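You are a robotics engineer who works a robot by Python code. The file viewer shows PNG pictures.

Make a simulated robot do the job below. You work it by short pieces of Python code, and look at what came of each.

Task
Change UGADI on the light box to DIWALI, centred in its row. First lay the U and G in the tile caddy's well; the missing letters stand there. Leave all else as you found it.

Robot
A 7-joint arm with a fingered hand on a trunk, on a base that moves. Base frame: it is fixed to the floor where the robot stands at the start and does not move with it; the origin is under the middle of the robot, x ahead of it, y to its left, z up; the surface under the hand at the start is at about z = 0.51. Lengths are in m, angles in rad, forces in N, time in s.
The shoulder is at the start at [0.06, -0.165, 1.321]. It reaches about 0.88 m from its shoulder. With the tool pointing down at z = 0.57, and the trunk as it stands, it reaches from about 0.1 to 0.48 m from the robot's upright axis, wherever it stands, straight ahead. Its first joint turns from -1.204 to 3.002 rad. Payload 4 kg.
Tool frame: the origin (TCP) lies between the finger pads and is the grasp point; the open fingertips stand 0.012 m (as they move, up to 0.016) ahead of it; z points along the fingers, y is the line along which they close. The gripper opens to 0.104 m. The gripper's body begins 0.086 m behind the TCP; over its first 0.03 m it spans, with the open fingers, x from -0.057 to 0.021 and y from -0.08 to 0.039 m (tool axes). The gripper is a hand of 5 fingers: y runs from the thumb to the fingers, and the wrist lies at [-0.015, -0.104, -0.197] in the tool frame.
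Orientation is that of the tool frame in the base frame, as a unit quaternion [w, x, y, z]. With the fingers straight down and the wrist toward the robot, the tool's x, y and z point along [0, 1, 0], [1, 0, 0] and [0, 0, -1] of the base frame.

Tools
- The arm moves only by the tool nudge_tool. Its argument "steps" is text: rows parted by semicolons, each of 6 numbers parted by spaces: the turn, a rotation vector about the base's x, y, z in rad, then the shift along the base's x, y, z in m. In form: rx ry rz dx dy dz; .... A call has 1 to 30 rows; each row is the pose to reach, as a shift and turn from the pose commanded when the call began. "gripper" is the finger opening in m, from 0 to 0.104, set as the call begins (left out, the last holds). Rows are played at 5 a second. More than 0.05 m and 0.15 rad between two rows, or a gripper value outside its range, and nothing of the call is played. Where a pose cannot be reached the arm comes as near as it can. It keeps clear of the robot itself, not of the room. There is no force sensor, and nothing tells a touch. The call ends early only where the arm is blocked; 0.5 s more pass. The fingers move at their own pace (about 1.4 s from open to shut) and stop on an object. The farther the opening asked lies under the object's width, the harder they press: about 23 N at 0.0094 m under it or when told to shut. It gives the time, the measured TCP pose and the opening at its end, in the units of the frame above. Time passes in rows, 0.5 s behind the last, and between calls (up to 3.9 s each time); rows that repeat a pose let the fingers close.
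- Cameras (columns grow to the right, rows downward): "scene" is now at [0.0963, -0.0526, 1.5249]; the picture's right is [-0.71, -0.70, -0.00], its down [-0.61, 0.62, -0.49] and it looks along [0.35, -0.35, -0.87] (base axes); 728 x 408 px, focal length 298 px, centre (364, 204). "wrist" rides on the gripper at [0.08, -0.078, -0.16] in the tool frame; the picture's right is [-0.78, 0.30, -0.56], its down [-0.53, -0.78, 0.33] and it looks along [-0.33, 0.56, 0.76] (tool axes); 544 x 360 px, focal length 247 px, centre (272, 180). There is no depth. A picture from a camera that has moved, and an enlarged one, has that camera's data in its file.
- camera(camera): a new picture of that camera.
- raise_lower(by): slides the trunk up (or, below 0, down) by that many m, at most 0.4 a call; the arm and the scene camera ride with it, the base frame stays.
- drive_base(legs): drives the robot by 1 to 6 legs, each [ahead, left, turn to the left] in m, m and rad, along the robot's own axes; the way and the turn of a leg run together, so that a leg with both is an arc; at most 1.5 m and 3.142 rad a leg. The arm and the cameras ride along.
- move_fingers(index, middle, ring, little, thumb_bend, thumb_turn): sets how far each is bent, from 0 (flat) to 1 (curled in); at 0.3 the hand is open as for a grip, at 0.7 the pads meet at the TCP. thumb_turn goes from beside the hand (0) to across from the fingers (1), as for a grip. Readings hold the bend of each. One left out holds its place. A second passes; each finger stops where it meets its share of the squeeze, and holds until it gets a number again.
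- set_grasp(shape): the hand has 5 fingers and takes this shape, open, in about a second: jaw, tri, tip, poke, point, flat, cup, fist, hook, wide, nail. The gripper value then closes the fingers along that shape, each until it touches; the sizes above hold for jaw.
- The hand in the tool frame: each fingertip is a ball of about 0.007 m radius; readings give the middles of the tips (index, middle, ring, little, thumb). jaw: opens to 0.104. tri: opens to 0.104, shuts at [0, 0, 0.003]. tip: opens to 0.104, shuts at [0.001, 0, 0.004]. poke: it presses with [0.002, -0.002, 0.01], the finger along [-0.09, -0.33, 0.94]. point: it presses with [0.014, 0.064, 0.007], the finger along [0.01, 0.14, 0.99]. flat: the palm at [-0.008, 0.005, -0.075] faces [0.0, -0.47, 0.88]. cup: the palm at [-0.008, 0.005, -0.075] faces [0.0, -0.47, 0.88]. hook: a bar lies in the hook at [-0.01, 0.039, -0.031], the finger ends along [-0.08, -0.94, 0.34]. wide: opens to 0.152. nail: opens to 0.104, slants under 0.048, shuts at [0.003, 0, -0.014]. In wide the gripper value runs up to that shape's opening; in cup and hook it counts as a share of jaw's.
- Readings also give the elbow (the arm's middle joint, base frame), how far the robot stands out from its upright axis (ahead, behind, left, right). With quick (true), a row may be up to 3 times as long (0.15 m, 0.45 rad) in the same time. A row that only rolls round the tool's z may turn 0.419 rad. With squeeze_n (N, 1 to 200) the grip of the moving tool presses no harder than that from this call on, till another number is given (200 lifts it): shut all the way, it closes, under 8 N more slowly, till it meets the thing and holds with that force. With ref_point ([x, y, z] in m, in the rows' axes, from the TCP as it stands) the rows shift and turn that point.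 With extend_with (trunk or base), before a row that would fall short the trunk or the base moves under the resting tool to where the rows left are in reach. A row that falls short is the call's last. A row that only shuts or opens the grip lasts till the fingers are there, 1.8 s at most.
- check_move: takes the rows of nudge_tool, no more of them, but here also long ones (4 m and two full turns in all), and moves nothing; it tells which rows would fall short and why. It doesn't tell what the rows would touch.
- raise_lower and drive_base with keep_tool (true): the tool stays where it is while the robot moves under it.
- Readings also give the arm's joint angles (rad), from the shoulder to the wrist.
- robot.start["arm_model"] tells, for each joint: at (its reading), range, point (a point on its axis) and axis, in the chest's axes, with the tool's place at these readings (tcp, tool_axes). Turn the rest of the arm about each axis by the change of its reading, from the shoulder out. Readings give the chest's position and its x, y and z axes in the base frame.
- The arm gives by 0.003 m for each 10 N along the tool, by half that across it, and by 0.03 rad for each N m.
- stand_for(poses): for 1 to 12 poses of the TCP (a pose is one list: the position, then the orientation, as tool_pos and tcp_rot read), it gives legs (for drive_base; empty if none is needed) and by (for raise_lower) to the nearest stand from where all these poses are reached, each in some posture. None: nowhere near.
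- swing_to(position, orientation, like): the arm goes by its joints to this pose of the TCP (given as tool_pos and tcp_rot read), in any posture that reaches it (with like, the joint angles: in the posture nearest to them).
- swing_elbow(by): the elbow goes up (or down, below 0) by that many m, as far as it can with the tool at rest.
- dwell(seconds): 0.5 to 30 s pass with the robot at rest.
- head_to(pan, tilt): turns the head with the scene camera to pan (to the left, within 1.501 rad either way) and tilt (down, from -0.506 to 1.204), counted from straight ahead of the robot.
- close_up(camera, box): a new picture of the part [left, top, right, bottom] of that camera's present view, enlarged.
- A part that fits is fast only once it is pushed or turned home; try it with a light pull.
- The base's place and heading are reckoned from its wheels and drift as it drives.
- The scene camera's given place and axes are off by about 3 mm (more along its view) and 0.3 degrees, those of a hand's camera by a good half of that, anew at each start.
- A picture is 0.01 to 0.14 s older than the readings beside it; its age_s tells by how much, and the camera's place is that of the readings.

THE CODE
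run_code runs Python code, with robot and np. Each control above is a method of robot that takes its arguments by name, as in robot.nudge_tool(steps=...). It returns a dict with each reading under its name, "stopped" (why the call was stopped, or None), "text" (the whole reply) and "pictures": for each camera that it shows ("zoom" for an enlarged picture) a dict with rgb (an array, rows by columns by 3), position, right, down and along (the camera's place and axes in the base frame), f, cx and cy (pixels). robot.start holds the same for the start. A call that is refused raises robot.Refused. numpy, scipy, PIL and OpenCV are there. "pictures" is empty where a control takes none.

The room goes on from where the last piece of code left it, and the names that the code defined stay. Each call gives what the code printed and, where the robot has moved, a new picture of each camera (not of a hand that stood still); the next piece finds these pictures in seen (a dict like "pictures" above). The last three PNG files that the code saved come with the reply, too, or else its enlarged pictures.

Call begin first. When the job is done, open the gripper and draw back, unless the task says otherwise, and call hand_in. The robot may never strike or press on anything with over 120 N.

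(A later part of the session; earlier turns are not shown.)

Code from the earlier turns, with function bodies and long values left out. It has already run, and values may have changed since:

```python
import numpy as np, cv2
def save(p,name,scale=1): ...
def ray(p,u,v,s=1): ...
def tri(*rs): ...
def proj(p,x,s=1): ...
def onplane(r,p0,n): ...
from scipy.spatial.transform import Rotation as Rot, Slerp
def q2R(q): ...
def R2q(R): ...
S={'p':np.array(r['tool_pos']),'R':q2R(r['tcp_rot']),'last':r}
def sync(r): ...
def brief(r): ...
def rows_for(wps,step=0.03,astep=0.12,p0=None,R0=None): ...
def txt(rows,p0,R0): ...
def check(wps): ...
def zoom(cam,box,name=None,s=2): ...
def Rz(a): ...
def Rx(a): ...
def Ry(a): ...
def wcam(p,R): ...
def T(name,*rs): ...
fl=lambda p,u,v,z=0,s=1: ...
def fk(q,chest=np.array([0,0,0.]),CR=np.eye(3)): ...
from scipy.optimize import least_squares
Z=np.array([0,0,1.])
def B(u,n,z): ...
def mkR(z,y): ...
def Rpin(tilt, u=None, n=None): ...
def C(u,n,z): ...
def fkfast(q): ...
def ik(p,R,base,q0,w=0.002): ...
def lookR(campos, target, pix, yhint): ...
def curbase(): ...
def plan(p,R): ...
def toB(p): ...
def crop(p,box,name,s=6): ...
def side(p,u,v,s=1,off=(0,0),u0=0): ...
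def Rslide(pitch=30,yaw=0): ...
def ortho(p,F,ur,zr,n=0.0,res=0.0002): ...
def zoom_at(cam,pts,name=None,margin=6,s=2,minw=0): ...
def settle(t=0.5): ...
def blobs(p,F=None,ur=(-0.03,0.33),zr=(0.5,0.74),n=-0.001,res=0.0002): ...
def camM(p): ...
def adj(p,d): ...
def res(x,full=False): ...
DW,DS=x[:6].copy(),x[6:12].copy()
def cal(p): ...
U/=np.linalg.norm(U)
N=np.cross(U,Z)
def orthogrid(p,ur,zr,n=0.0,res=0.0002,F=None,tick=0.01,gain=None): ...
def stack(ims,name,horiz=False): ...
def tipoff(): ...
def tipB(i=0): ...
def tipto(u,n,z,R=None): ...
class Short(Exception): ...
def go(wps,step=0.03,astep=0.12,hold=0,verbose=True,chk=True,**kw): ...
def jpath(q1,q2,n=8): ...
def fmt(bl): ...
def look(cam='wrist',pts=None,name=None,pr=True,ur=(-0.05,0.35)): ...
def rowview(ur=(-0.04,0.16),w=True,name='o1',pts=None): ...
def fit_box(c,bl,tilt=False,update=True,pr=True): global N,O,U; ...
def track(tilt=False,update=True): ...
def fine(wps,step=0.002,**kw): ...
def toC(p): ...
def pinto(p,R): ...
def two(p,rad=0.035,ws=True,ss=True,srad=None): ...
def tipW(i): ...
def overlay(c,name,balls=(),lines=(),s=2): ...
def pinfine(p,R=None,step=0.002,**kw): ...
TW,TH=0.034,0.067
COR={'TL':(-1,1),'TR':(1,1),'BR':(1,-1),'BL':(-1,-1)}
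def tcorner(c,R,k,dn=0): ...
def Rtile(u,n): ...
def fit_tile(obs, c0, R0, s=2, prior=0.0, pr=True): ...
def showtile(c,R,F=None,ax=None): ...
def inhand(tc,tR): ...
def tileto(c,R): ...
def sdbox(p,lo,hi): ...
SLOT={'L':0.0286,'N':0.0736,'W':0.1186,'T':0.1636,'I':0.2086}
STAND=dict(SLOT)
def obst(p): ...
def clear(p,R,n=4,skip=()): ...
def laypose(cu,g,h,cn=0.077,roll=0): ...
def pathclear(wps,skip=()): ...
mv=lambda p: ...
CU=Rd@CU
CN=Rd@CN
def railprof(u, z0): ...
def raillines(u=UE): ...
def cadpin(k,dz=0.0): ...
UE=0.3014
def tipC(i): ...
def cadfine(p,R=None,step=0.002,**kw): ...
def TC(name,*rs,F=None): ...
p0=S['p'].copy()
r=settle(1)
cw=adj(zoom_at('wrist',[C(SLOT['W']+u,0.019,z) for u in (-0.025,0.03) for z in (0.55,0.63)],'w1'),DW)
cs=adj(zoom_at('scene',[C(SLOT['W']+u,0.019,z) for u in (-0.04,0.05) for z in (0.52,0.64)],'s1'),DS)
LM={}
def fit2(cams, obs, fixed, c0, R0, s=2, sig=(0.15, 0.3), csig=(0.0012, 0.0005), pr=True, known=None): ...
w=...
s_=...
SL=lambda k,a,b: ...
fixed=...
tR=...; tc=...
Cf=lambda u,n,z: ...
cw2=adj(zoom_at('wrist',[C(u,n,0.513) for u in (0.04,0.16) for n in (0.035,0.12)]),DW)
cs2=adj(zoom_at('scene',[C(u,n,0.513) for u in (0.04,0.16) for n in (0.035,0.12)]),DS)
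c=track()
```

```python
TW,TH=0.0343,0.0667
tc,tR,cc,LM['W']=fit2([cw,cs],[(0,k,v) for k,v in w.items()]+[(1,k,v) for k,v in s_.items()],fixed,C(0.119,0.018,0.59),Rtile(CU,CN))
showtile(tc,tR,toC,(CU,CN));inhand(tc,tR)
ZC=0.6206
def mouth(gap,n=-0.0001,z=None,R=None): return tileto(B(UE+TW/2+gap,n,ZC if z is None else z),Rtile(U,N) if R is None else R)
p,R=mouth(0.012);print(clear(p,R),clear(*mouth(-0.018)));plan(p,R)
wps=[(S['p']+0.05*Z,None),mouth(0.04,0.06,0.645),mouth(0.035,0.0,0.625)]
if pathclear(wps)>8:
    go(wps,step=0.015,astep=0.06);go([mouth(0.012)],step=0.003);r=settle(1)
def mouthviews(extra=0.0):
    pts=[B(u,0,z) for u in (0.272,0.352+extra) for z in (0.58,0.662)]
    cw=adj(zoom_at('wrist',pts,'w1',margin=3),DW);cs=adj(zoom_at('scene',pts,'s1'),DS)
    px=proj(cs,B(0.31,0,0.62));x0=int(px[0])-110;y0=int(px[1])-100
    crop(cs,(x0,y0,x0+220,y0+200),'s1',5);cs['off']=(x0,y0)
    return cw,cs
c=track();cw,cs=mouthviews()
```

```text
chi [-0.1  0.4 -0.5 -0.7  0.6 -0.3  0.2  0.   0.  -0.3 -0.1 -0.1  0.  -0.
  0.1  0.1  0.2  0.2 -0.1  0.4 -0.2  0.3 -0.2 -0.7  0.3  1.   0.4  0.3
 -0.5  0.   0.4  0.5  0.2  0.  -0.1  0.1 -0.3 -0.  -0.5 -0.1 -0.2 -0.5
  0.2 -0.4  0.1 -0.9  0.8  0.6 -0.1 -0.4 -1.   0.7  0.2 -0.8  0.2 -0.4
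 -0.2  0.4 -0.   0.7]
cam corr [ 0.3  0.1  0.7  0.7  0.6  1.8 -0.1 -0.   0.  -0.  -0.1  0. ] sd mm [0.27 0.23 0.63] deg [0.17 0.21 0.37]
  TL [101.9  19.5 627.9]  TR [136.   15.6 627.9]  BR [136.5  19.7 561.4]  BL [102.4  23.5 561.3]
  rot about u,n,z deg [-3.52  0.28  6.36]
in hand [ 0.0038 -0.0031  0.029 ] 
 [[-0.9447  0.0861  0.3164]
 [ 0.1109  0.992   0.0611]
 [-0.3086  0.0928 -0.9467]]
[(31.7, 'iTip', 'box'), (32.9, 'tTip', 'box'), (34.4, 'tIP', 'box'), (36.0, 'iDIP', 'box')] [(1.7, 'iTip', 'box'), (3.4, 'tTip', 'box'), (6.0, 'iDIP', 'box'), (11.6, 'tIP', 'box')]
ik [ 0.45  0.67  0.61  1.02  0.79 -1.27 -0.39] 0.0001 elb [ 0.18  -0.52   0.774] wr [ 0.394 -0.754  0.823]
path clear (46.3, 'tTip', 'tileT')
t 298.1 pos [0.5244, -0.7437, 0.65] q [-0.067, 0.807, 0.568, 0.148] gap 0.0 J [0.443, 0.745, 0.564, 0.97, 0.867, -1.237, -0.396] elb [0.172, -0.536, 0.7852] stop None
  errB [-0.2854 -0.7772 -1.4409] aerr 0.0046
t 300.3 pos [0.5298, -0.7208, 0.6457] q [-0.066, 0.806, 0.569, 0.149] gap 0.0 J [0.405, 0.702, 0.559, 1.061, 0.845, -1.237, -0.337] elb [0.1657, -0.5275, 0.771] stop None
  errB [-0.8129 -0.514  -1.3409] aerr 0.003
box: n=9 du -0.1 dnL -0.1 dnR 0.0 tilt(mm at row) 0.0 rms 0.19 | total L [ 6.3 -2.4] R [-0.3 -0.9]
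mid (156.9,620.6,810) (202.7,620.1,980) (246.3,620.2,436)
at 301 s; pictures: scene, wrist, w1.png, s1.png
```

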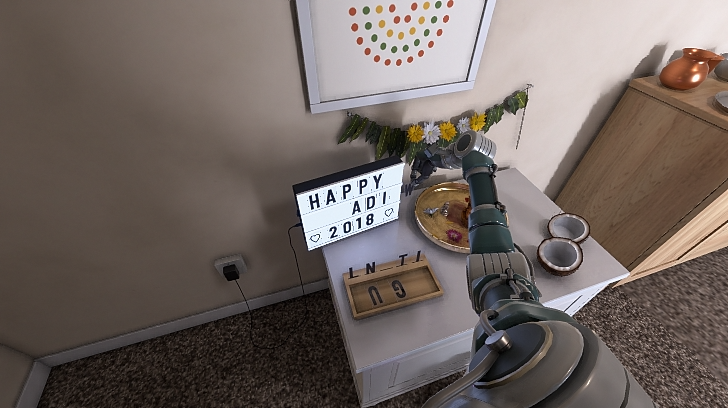

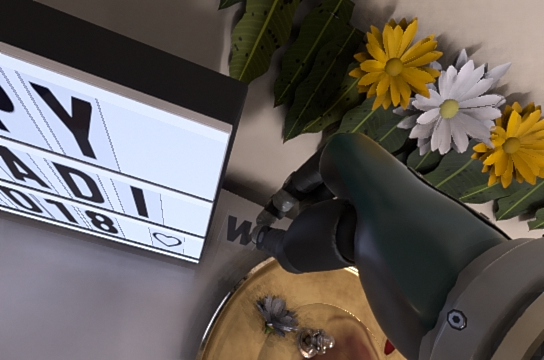

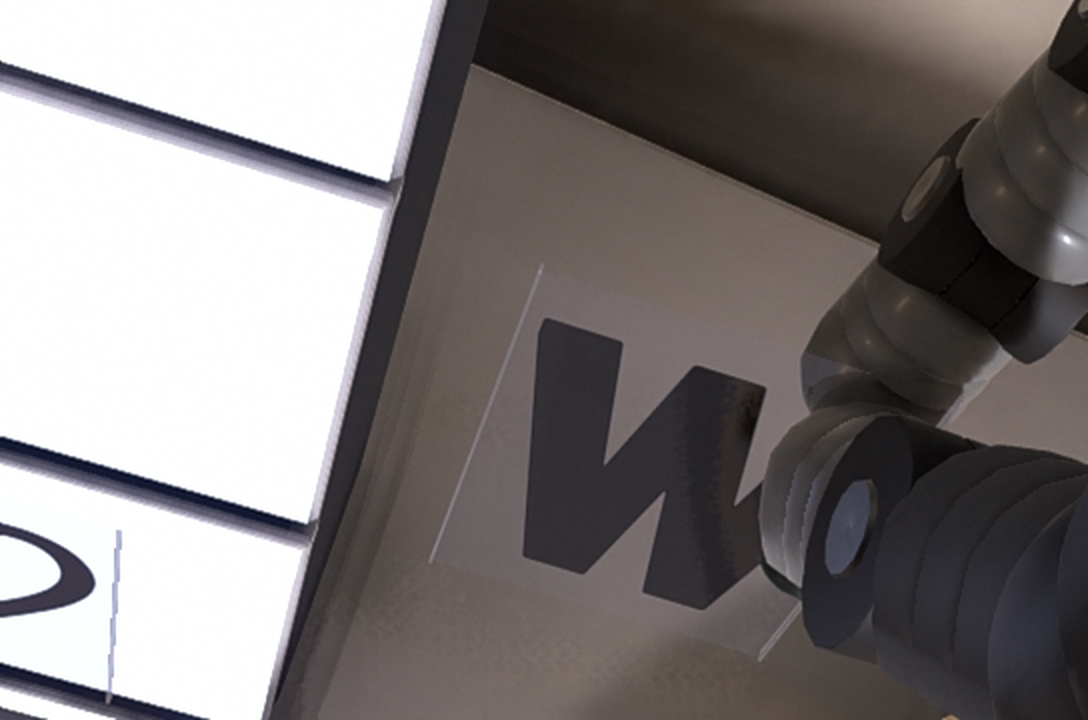

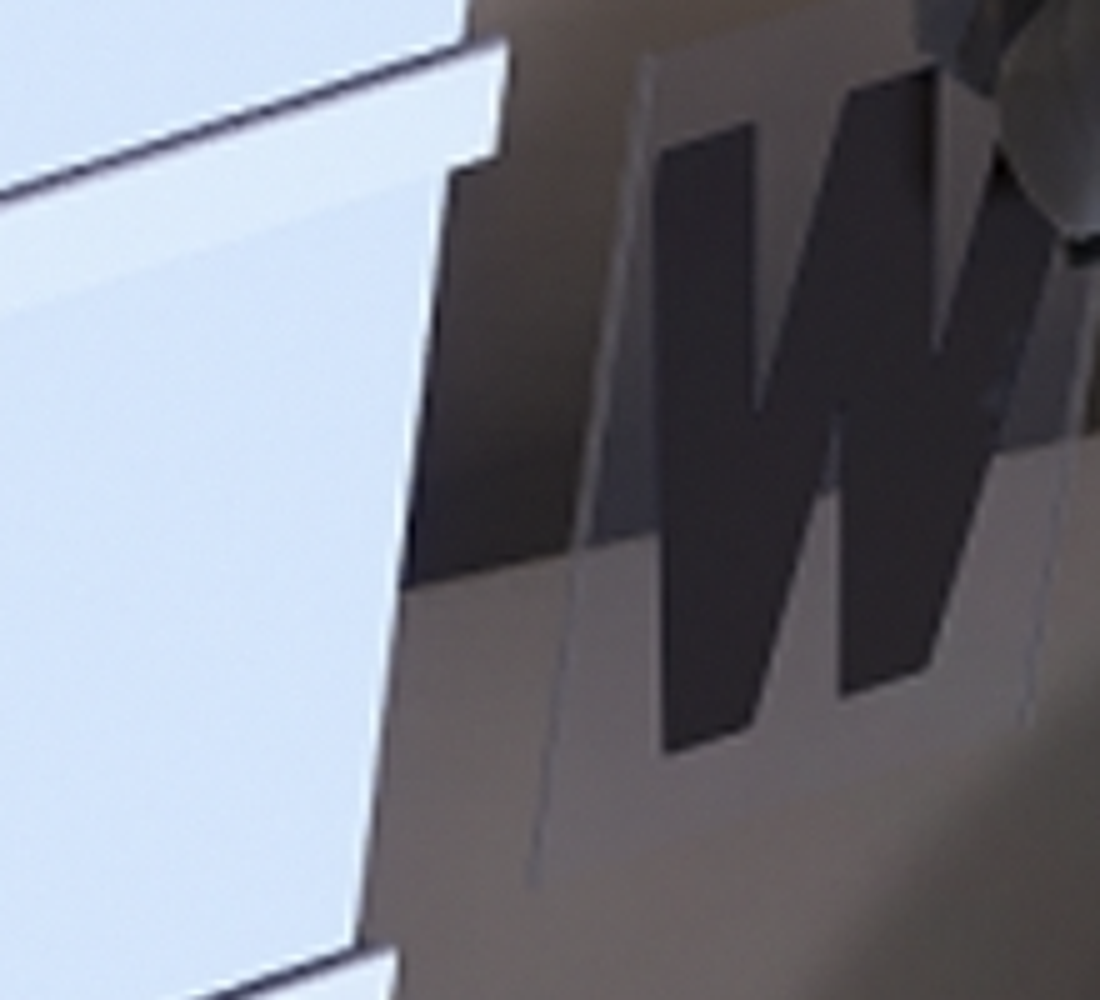

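```python
from scipy.ndimage import map_coordinates
def sample(c,X):
    X=np.array(X)-c['position'];z=X@c['along']
    mx=c['cx']+c['f']*(X@c['right'])/z-0.5;my=c['cy']+c['f']*(X@c['down'])/z-0.5
    g=np.asarray(c['rgb']).astype(float).mean(2)
    return map_coordinates(g,[my,mx],order=1,cval=np.nan)
def bands(c,i,us=(0.270,0.278,0.286,0.294),rails=(0.586,0.6579),pr=True):
    out=[]
    for z0 in rails:
        offs=[]
        for u in us:
            mid=B(u,0.000475,z0+0.001225)
            ts=np.arange(-0.010,0.010,0.00005)
            g=np.mean([sample(c,[mid+t*Z+du*U for t in ts]) for du in (-0.002,-0.001,0,0.001,0.002)],0)
            if np.isnan(g).any(): continue
            wh=np.percentile(g,85);lo=g.min()
            if wh-lo<60: continue
            k=np.argmin(g);th=wh-0.3*(wh-lo);a=b=k
            while a>0 and g[a]<th:a-=1
            while b<len(g)-1 and g[b]<th:b+=1
            if a==0 or b==len(g)-1: continue
            t=(ts[a]+ts[b])/2;offs.append((round(t*1000,2),round((ts[b]-ts[a])*1000,1)))
            out.append((i,[mid-0.01*U,mid+0.01*U],proj(c,mid+t*Z,2)))
        if pr: print('cam',i,'rail',z0,[(float(a),float(b)) for a,b in offs])
    return out
def endedge(c,i,u0=None,zs=(0.60,0.615,0.63,0.64)):
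    u0=UE if u0 is None else u0;out=[];offs=[]
    for z in zs:
        P=B(u0-0.0004,-0.0016,z);ts=np.arange(-0.005,0.005,0.00005);g=sample(c,[P+t*U for t in ts])
        if np.isnan(g).any(): continue
        k=np.argmax(g<0.6*g[:20].mean()+0.4*g.min());offs.append(round(float(ts[k])*1000,2))
        out.append((i,[P-0.01*Z,P+0.01*Z],proj(c,P+ts[k]*U,2)))
    print('cam',i,'end',offs);return out
def sc5(c,d): return {k:((v[0]/5+c['off'][0])*2,(v[1]/5+c['off'][1])*2) for k,v in d.items()}
def mouthfit(cw,cs,w,s_,key):
    fixed=bands(cw,0)+bands(cs,1)+endedge(cw,0)+endedge(cs,1)
    tc0,tR0=S['p']+S['R']@S['hc'],S['R']@S['hR']
    tc,tR,cc,LM[key]=fit2([cw,cs],[(0,k,v) for k,v in w.items()]+[(1,k,v) for k,v in s_.items()],fixed,tc0,tR0)
    showtile(tc,tR);return tc,tR,cc
w=dict(TL=(542,265),BL=(431,562),BR=(760,660),a=(545,318),b=(624,343),c=(696,365),d=(767,387),e=(523,554),f=(584,575),g=(642,591),h=(704,610))
s_=sc5(cs,dict(TL=(648,57),BL=(534,886),BR=(1025,725),a=(653,153),b=(756,121),c=(848,90),d=(942,62),e=(664,757),f=(752,725),g=(840,700),h=(930,668)))
tc,tR,cc=mouthfit(cw,cs,w,s_,'W')
stack([orthogrid(c_,(0.27,0.35),(0.575,0.665),0,0.000125) for c_ in cc],'o1',True)
```

```text
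cam 0 rail 0.586 [(-1.28, 7.0), (-1.18, 6.9), (-1.1, 6.9)]
cam 0 rail 0.6579 [(-0.38, 3.6), (-0.4, 3.8), (-0.4, 3.8)]
cam 1 rail 0.586 [(0.45, 2.0), (0.42, 1.9), (0.47, 1.9), (0.52, 1.9)]
cam 1 rail 0.6579 [(0.27, 1.6), (0.27, 1.6), (0.3, 1.6), (0.32, 1.6)]
cam 0 end [-0.05, -0.1, -0.05, -0.15]
cam 1 end [0.05, 0.15, 0.15, 0.1]
chi [-0.1  0.6  0.6 -0.8  0.  -0.5 -0.2 -0.2  0.1 -0.1  0.2 -0.2  0.4  0.
 -0.3  0.9 -0.1  0.  -0.1  0.7 -0.1  0.4 -0.5 -0.7 -0.2  0.6  0.1  0.4
  0.6  0.2 -0.   0.2 -0.2  0.3 -0.9  0.1 -0.3 -1.   0.1 -0.  -0.4 -0.8
 -0.2 -0.5  0.5  0.3  0.3 -0.3 -0.1  0.1 -0.3 -0.2 -0.3 -0.4  0.1  0.1
  0.  -0.1  0.3  0.   0.5 -0.2 -0.5 -0.2 -0.2 -0.4]
cam corr [ 0.   0.3  0.1  1.6  0.9  2.7 -0.1  0.2  0.  -0.2 -0.1 -0.1] sd mm [0.22 0.15 0.38] deg [0.16 0.17 0.36]
  TL [313.   -1.  652.7]  TR [347.3  -0.6 652.7]  BR [347.2  -0.7 586. ]  BL [312.9  -1.1 586. ]
  rot about u,n,z deg [ 0.08 -0.09 -0.64]
at 301 s; pictures: o1.png
```

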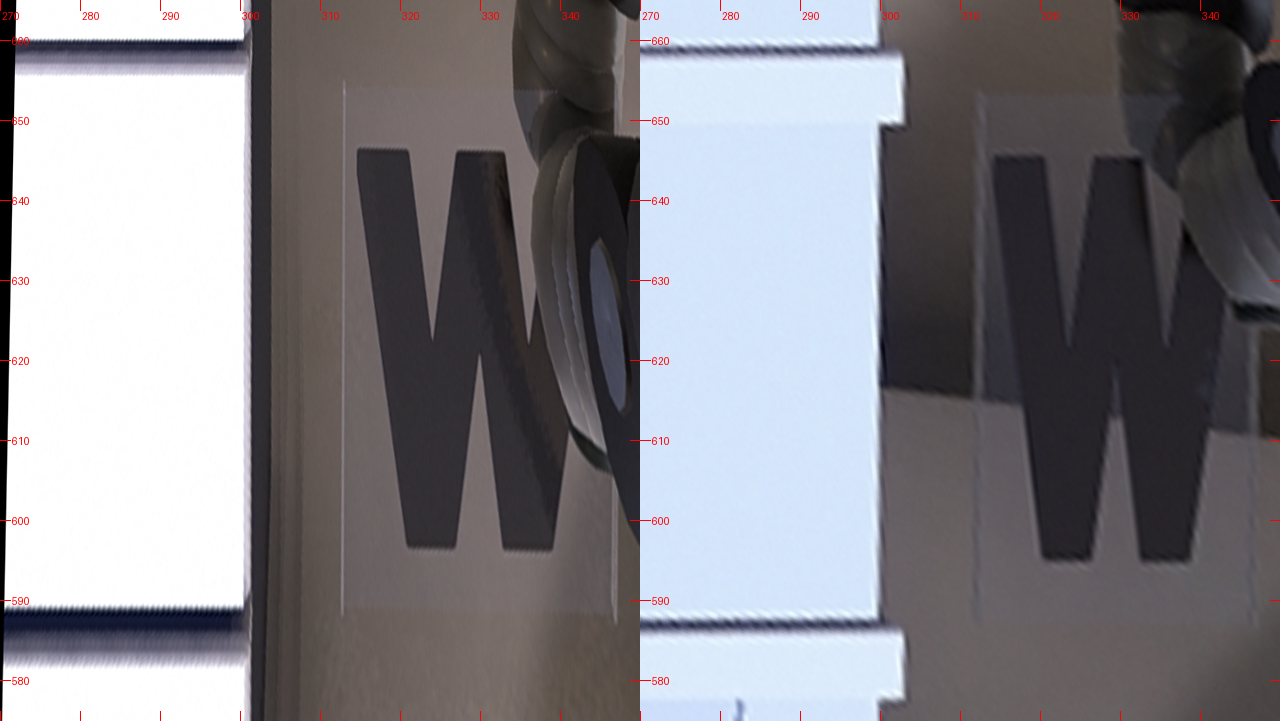

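```python
SEGS={'W':[('a','b'),('c','d'),('h','g'),('f','e'),('e','a')]}   # clockwise: outside is on the left
def edges(c,i,tc,tR,key,rng):
    K_=LM[key];out=[]
    for k1,k2 in SEGS[key]:
        a,b=np.array(K_[k1]),np.array(K_[k2]);d=(b-a)/np.linalg.norm(b-a);nrm=np.array([-d[1],d[0]])
        W3=lambda q:tc+tR@np.array([q[0],0,q[1]])
        for t in ((0.35,0.65) if np.linalg.norm(b-a)<0.015 else (0.15,0.4,0.6,0.85)):
            q=a+(b-a)*t;ts=np.arange(-rng,rng,0.00005)
            g=np.mean([sample(c,[W3(q+e*d+x*nrm) for x in ts]) for e in (-0.0006,0,0.0006)],0)
            if np.isnan(g).any(): continue
            from scipy.ndimage import gaussian_filter1d
            dg=gaussian_filter1d(np.log(g+15),6,order=1,mode='nearest');k=np.argmax(dg)
            lo,hi=g[max(k-20,0)],g[min(k+20,len(g)-1)]
            if k<8 or k>len(ts)-8 or hi-lo<7: continue
            seg=g[max(k-20,0):k+20];kk=max(k-20,0)+np.argmax(seg>(lo+hi)/2)
            out.append((i,(k1,k2),proj(c,W3(q+ts[kk]*nrm),2)))
    return out
def fit3(cams,obs,fixed,c0,R0,K_,rsig=0.006,sig=(0.15,0.25)):
    def unpack(x): return c0+x[:3],Rot.from_rotvec(x[3:6]).as_matrix()@R0,[adj(cams[0],x[6:12]),adj(cams[1],x[12:18])]
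    def f(x):
        c,R,cc=unpack(x);e=[];P=lambda k:c+R@np.array([K_[k][0],0,K_[k][1]])
        for i,X,px in [(i,[P(j) for j in k],px) for i,k,px in obs]+list(fixed):
            cam=cc[i];px=np.array(px)/2
            if np.ndim(X)==1: e+=list((proj(cam,X)-px)*np.linalg.norm(X-cam['position'])/cam['f']*1000/sig[i]);continue
            a,b=[proj(cam,j) for j in X];d=(b-a)/np.linalg.norm(b-a);e.append((d[0]*(px-a)[1]-d[1]*(px-a)[0])*np.linalg.norm(X[0]-cam['position'])/cam['f']*1000/sig[i])
        return np.r_[e,x[6:9]/0.0012,x[9:12]/0.003,x[12:15]/0.0005,x[15:18]/0.0005,x[:3]/0.05,x[3:6]/rsig]
    r=least_squares(f,np.zeros(18),x_scale=0.001,loss='soft_l1',f_scale=1.5);c,R,cc=unpack(r.x)
    print('  nobs',sum(o[0]==0 for o in obs),sum(o[0]==1 for o in obs),len(fixed),'chi rms %.2f max %.1f'%(np.sqrt(np.mean(r.fun[:-18]**2)),np.abs(r.fun[:-18]).max()))
    return c,R,cc
def actual(): r=S['last'];return np.array(r['tool_pos']),q2R(r['tcp_rot'])
def rememb(tc,tR,cw_corr,cw_raw):
    # tile pose in the wrist camera's own frame
    M=camM(cw_corr);S['cc']=M.T@(tc-cw_corr['position']);S['cR']=M.T@tR
def guess(cw):
    M=camM(cw);return cw['position']+M@S['cc'],M@S['cR']
import io,contextlib
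def measure(key,img=True):
    cw,cs=mouthviews();tc,tR=guess(cw)
    with contextlib.redirect_stdout(io.StringIO()): fixed=bands(cw,0)+bands(cs,1)+endedge(cw,0)+endedge(cs,1)
    cc=[cw,cs]
    for rng in (0.003,0.0016):
        obs=edges(cc[0],0,tc,tR,key,rng)+edges(cc[1],1,tc,tR,key,rng)
        tc,tR,cc=fit3([cw,cs],obs,fixed,tc,tR,LM[key])
    showtile(tc,tR);S['tc'],S['tR'],S['ccams']=tc,tR,cc
    if img: stack([orthogrid(c_,(0.27,0.35),(0.575,0.665),0,0.000125) for c_ in cc],'o1',True)
    return tc,tR
rememb(tc,tR,cc[0],cw)
_=measure('W')
def tileshift(du,dn,dz,step=0.002):
    go([(S['p']+du*U+dn*N+dz*Z,None)],step=step,verbose=False);r=settle(0.7);print('errB',((toB(r['tool_pos'])-toB(S['p']))*1000).round(1))
tileshift(-0.008,0.0009,0.0011)
tc,tR=measure('W')
```

```text
nobs 12 12 22 chi rms 0.35 max 0.7
  nobs 12 12 22 chi rms 0.36 max 0.7
  TL [312.6  -1.2 652.5]  TR [346.9  -0.7 652.6]  BR [347.2  -0.6 585.9]  BL [312.9  -1.  585.8]
  rot about u,n,z deg [-0.12  0.22 -0.7 ]
errB [-0.7 -0.8 -0.8]
  nobs 12 12 22 chi rms 0.35 max 0.8
  nobs 12 12 22 chi rms 0.33 max 0.6
  TL [305.   -0.8 653.9]  TR [339.3  -0.4 654. ]  BR [339.6  -0.2 587.3]  BL [305.3  -0.6 587.2]
  rot about u,n,z deg [-0.16  0.24 -0.65]
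at 304 s; pictures: scene, wrist, w1.png, s1.png, o1.png
```

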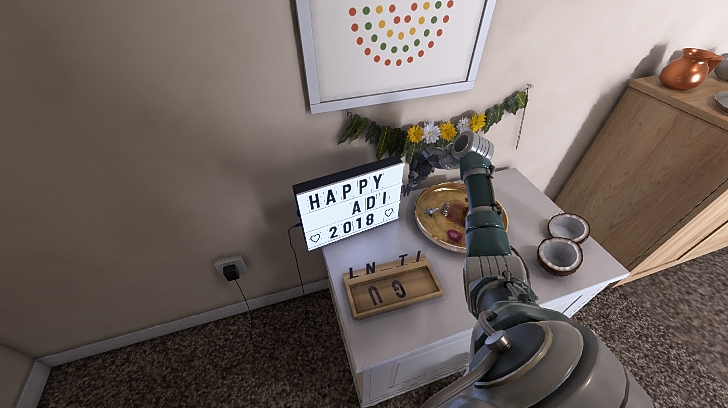

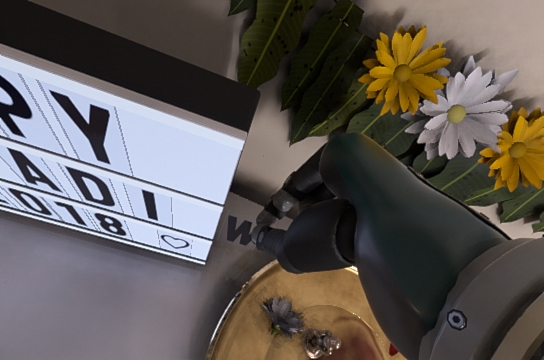

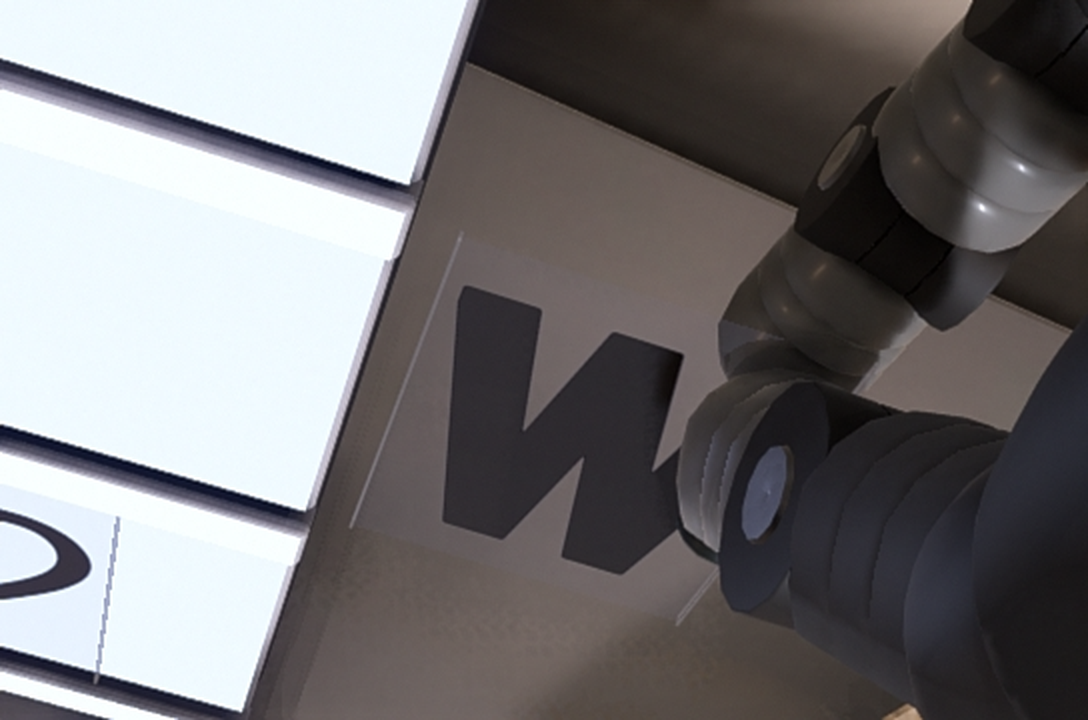

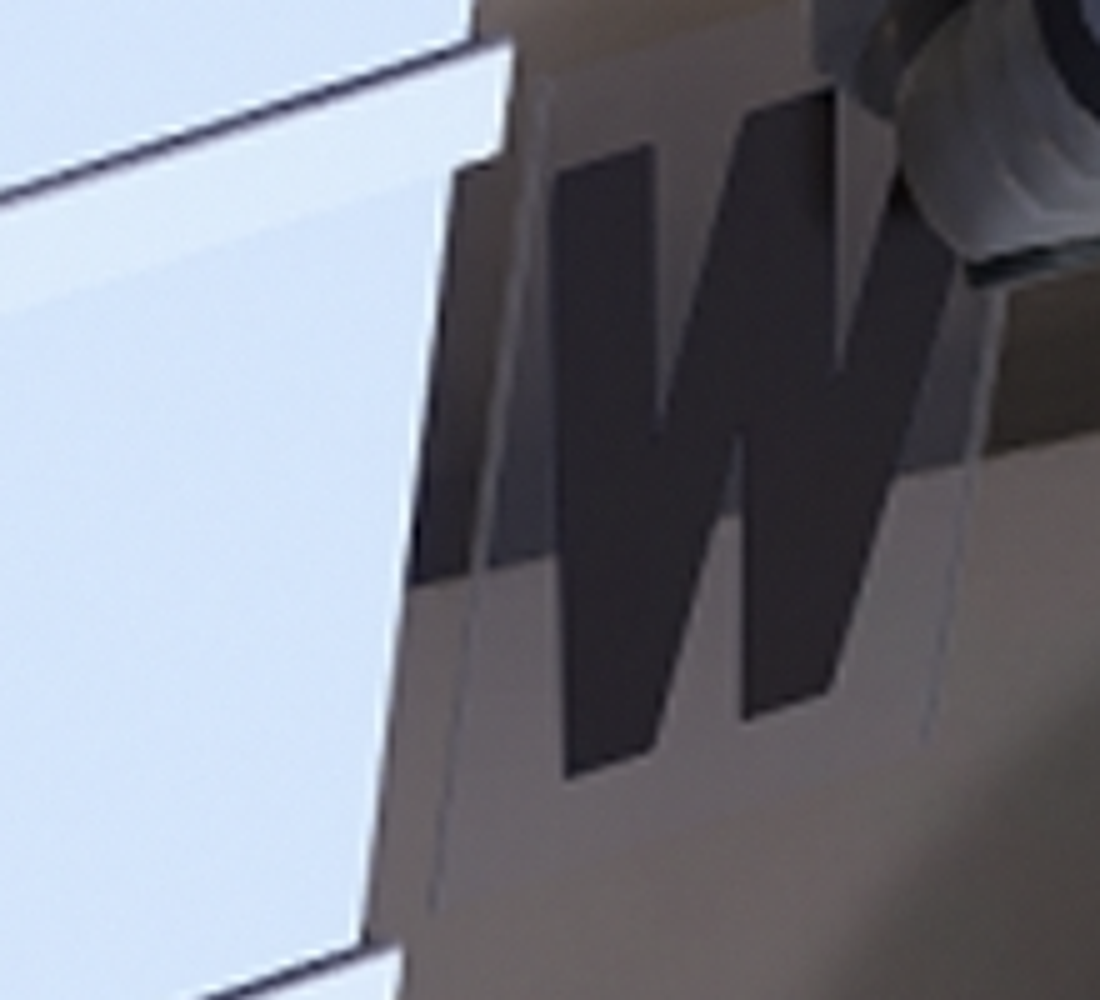

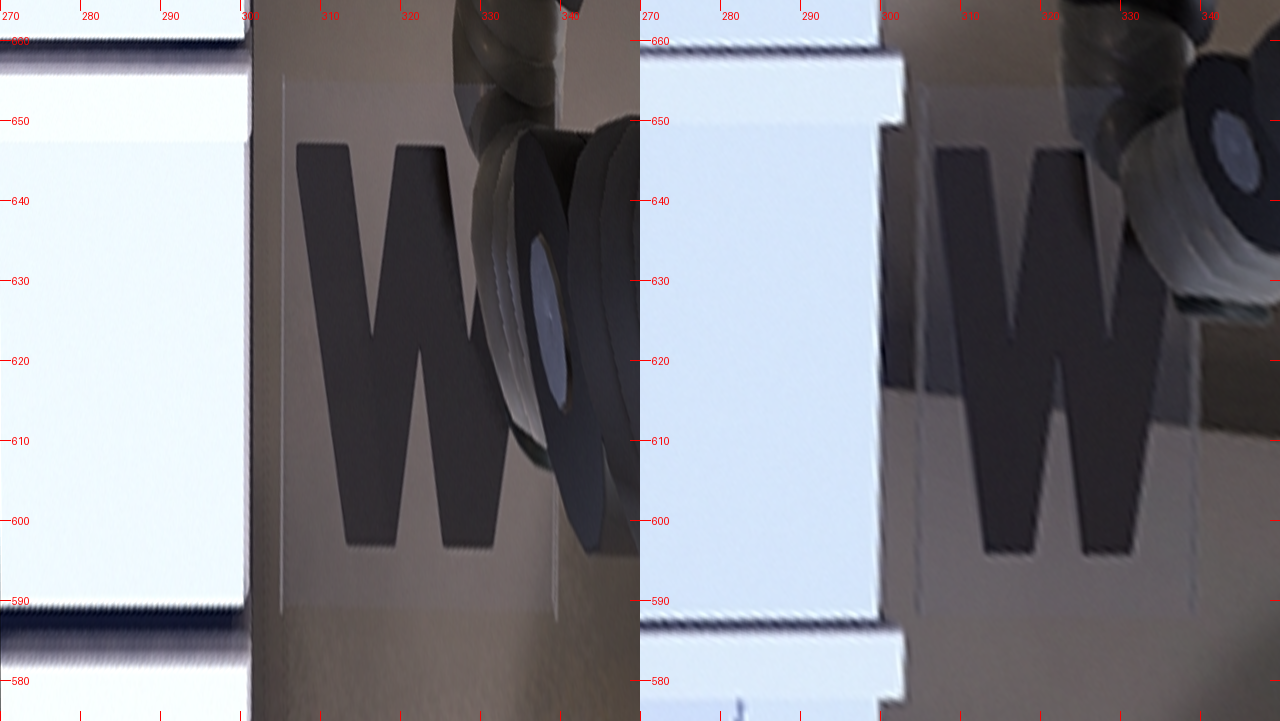

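```python
def lead(tc,tR): return (toB(tcorner(tc,tR,'TL'))*1000,toB(tcorner(tc,tR,'BL'))*1000)
tileshift(-0.0015,0.0008,0.0)
tc,tR=measure('W');a,b=lead(tc,tR)
if abs(a[1]-0.05)<0.45 and abs(b[1]-0.05)<0.45 and abs(b[2]-587.1)<0.5:
    tileshift(-0.006,0,0,step=0.001);tc,tR=measure('W');c=track(update=False)
```

```text
errB [-0.2 -1.4 -1.6]
  nobs 12 12 22 chi rms 1.64 max 10.8
  nobs 12 12 22 chi rms 0.32 max 0.7
  TL [304.2   0.6 653.5]  TR [338.5   0.6 653.8]  BR [339.1   0.2 587.1]  BL [304.8   0.3 586.8]
  rot about u,n,z deg [0.32 0.5  0.04]
at 305 s; pictures: scene, wrist, w1.png, s1.png, o1.png
```

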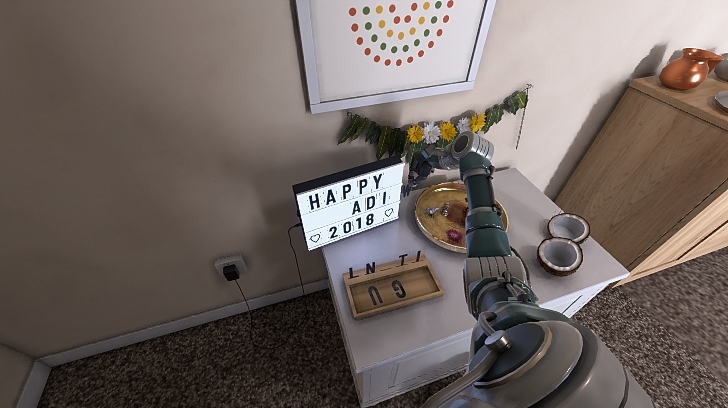

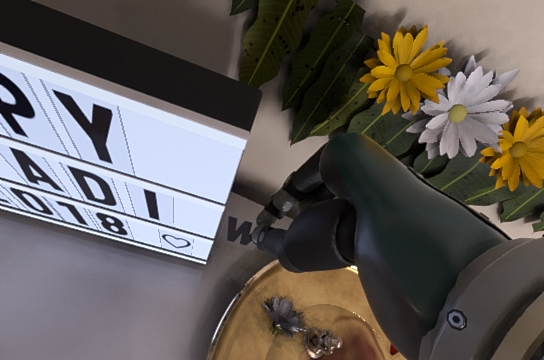

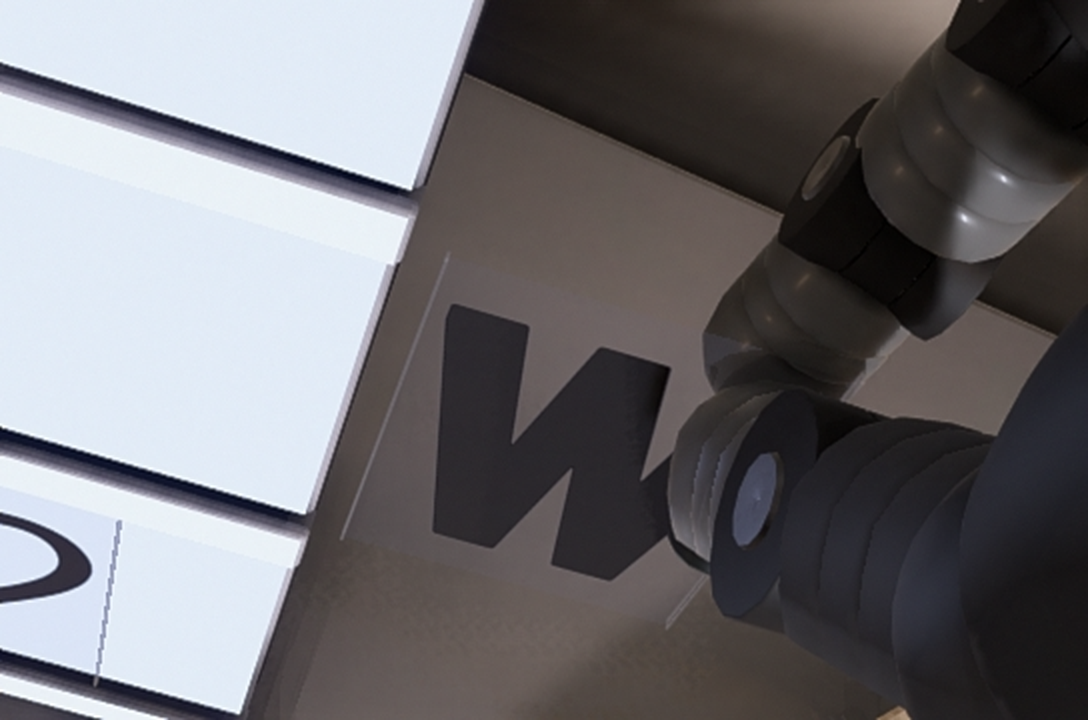

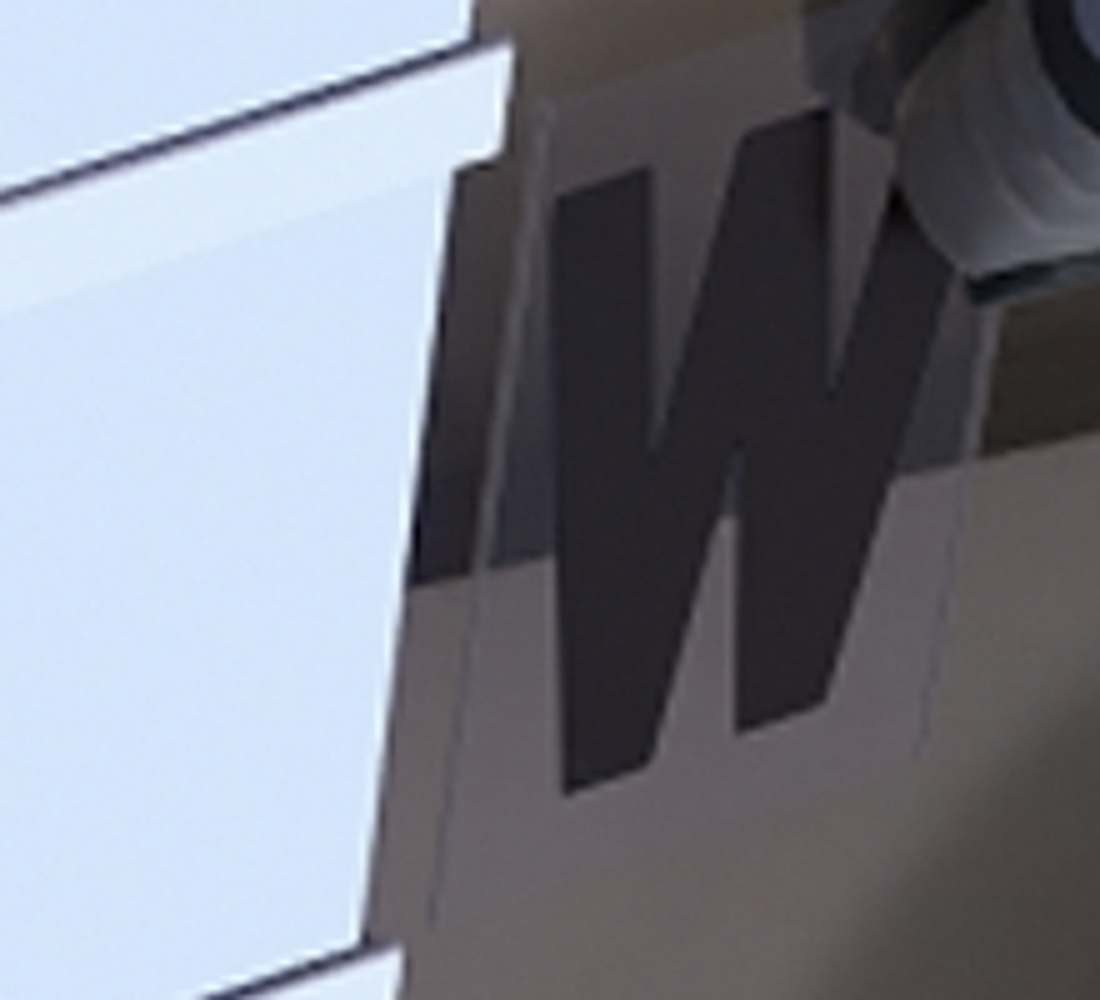

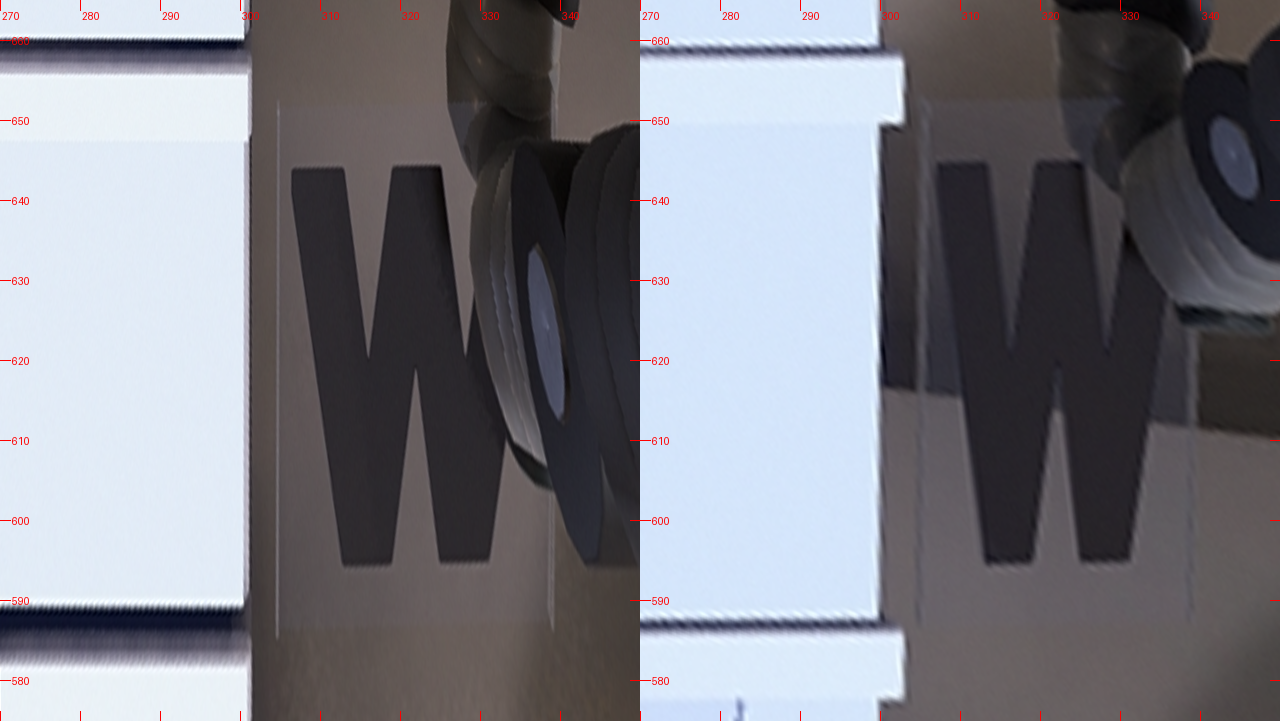

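```python
def ok(tc,tR,tol=0.5):
    a,b=lead(tc,tR);return abs(a[1]-0.0)<tol and abs(b[1]-0.0)<tol and abs(b[2]-587.05)<tol+0.05
tileshift(-0.002,-0.0006,0.0001,step=0.001)
tc,tR=measure('W')
if ok(tc,tR):
    print('feeding');tileshift(-0.005,0,0,step=0.001);tc,tR=measure('W');c=track(update=False)
```

```text
errB [-0.1  0.8 -1.3]
  nobs 12 12 22 chi rms 1.47 max 9.6
  nobs 12 12 22 chi rms 0.33 max 0.8
  TL [301.7   0.6 653.3]  TR [336.    0.5 653.6]  BR [336.6   0.2 586.9]  BL [302.3   0.2 586.6]
  rot about u,n,z deg [0.3  0.53 0.05]
at 307 s; pictures: scene, wrist, w1.png, s1.png, o1.png
```

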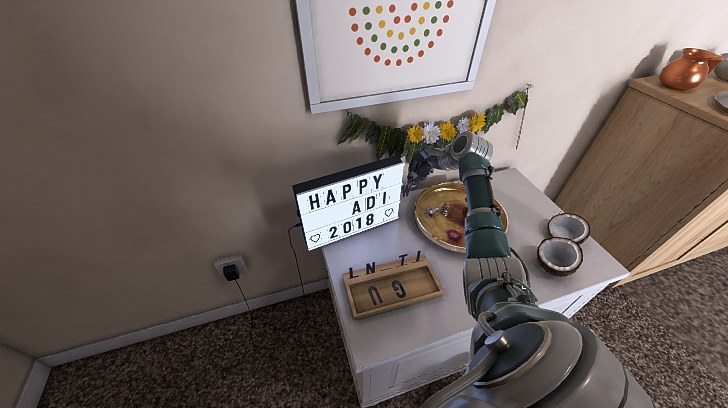

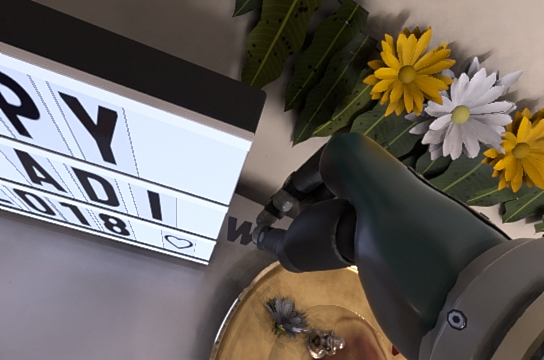

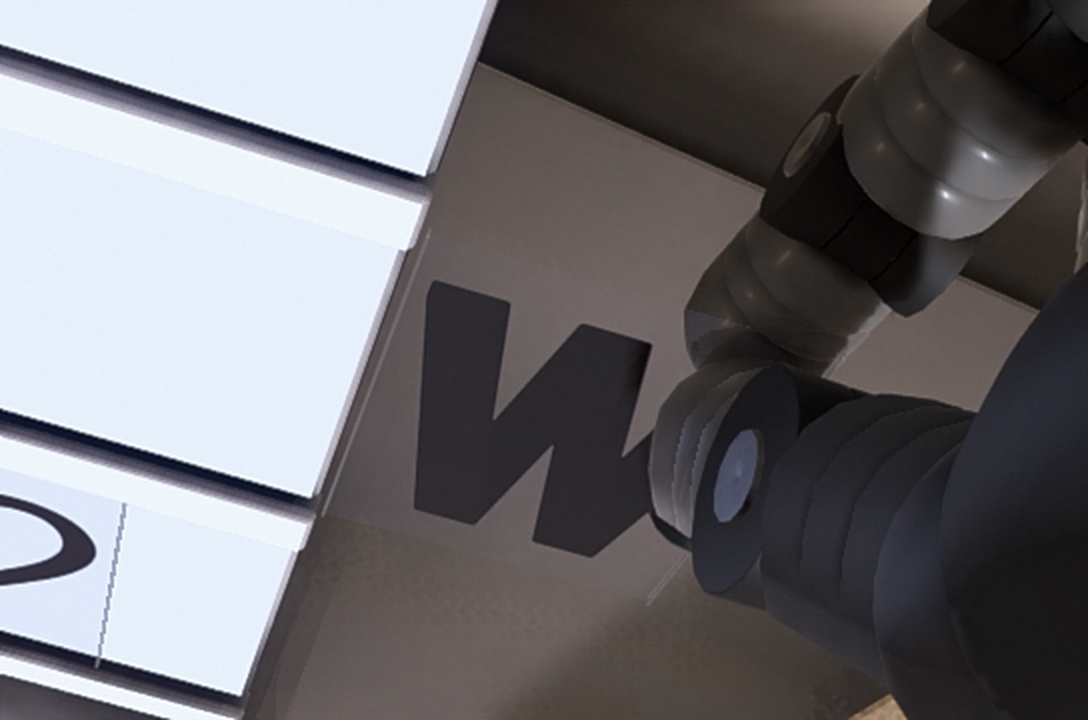

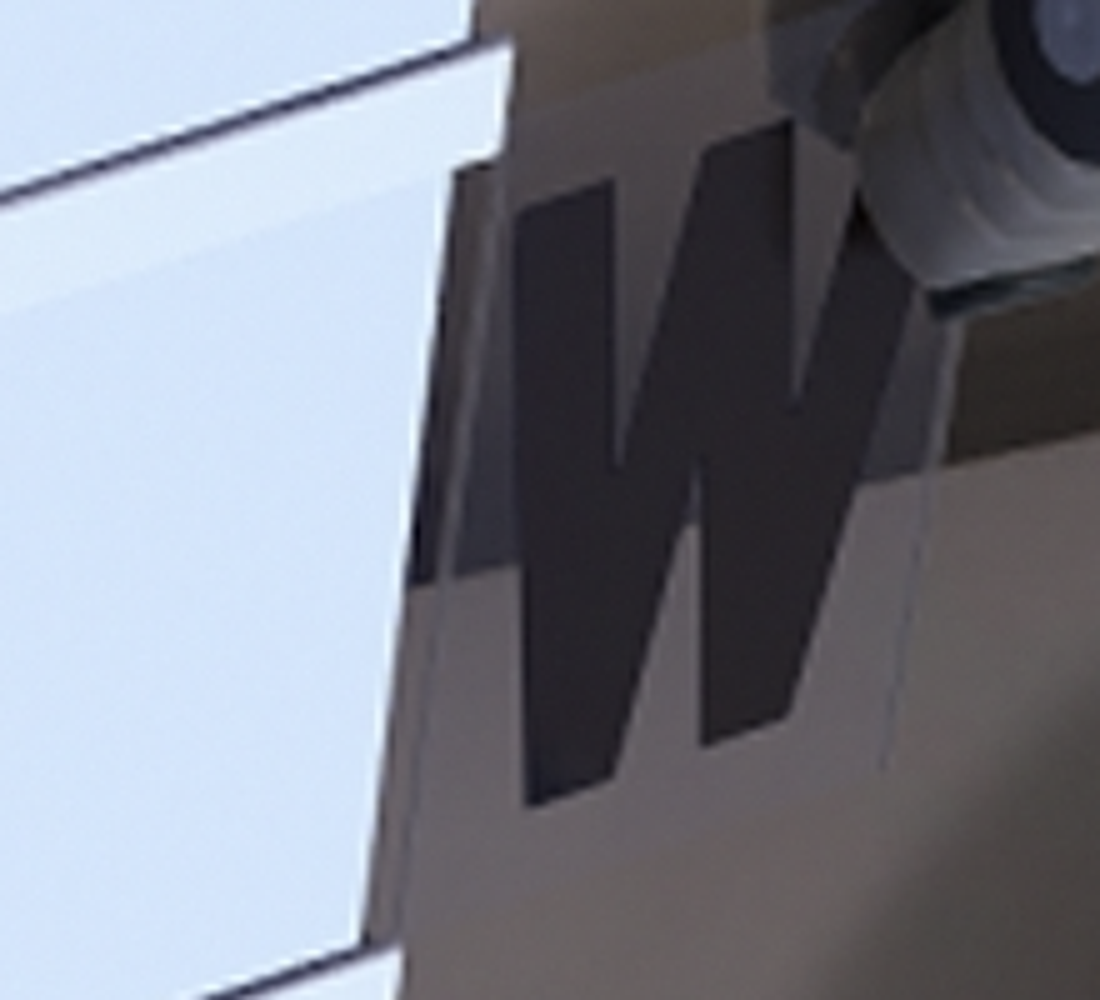

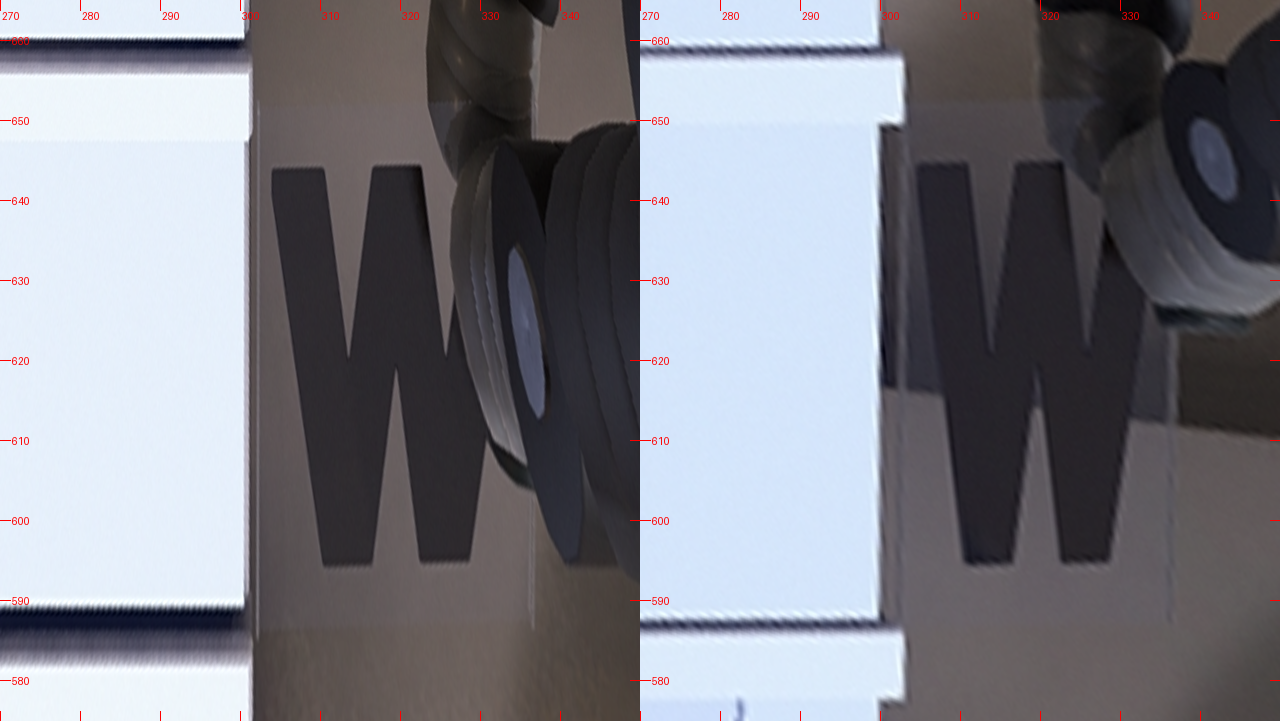

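```python
rememb(tc,tR,S['ccams'][0],None)
tileshift(0.0,-0.0005,0.0004,step=0.001)
tc,tR=measure('W')
if ok(tc,tR,0.62):
    print('feeding');tileshift(-0.004,0,0,step=0.001);tc,tR=measure('W');c=track(update=False)
```

```text
errB [-0.3 -0.8 -1.6]
  nobs 12 11 22 chi rms 1.66 max 10.8
  nobs 12 12 22 chi rms 0.39 max 1.2
  TL [301.2  -0.5 654.6]  TR [335.5  -0.4 654.8]  BR [335.8   0.2 588.1]  BL [301.5   0.1 587.9]
  rot about u,n,z deg [-0.51  0.29 -0.08]
at 308 s; pictures: scene, wrist, w1.png, s1.png, o1.png
```

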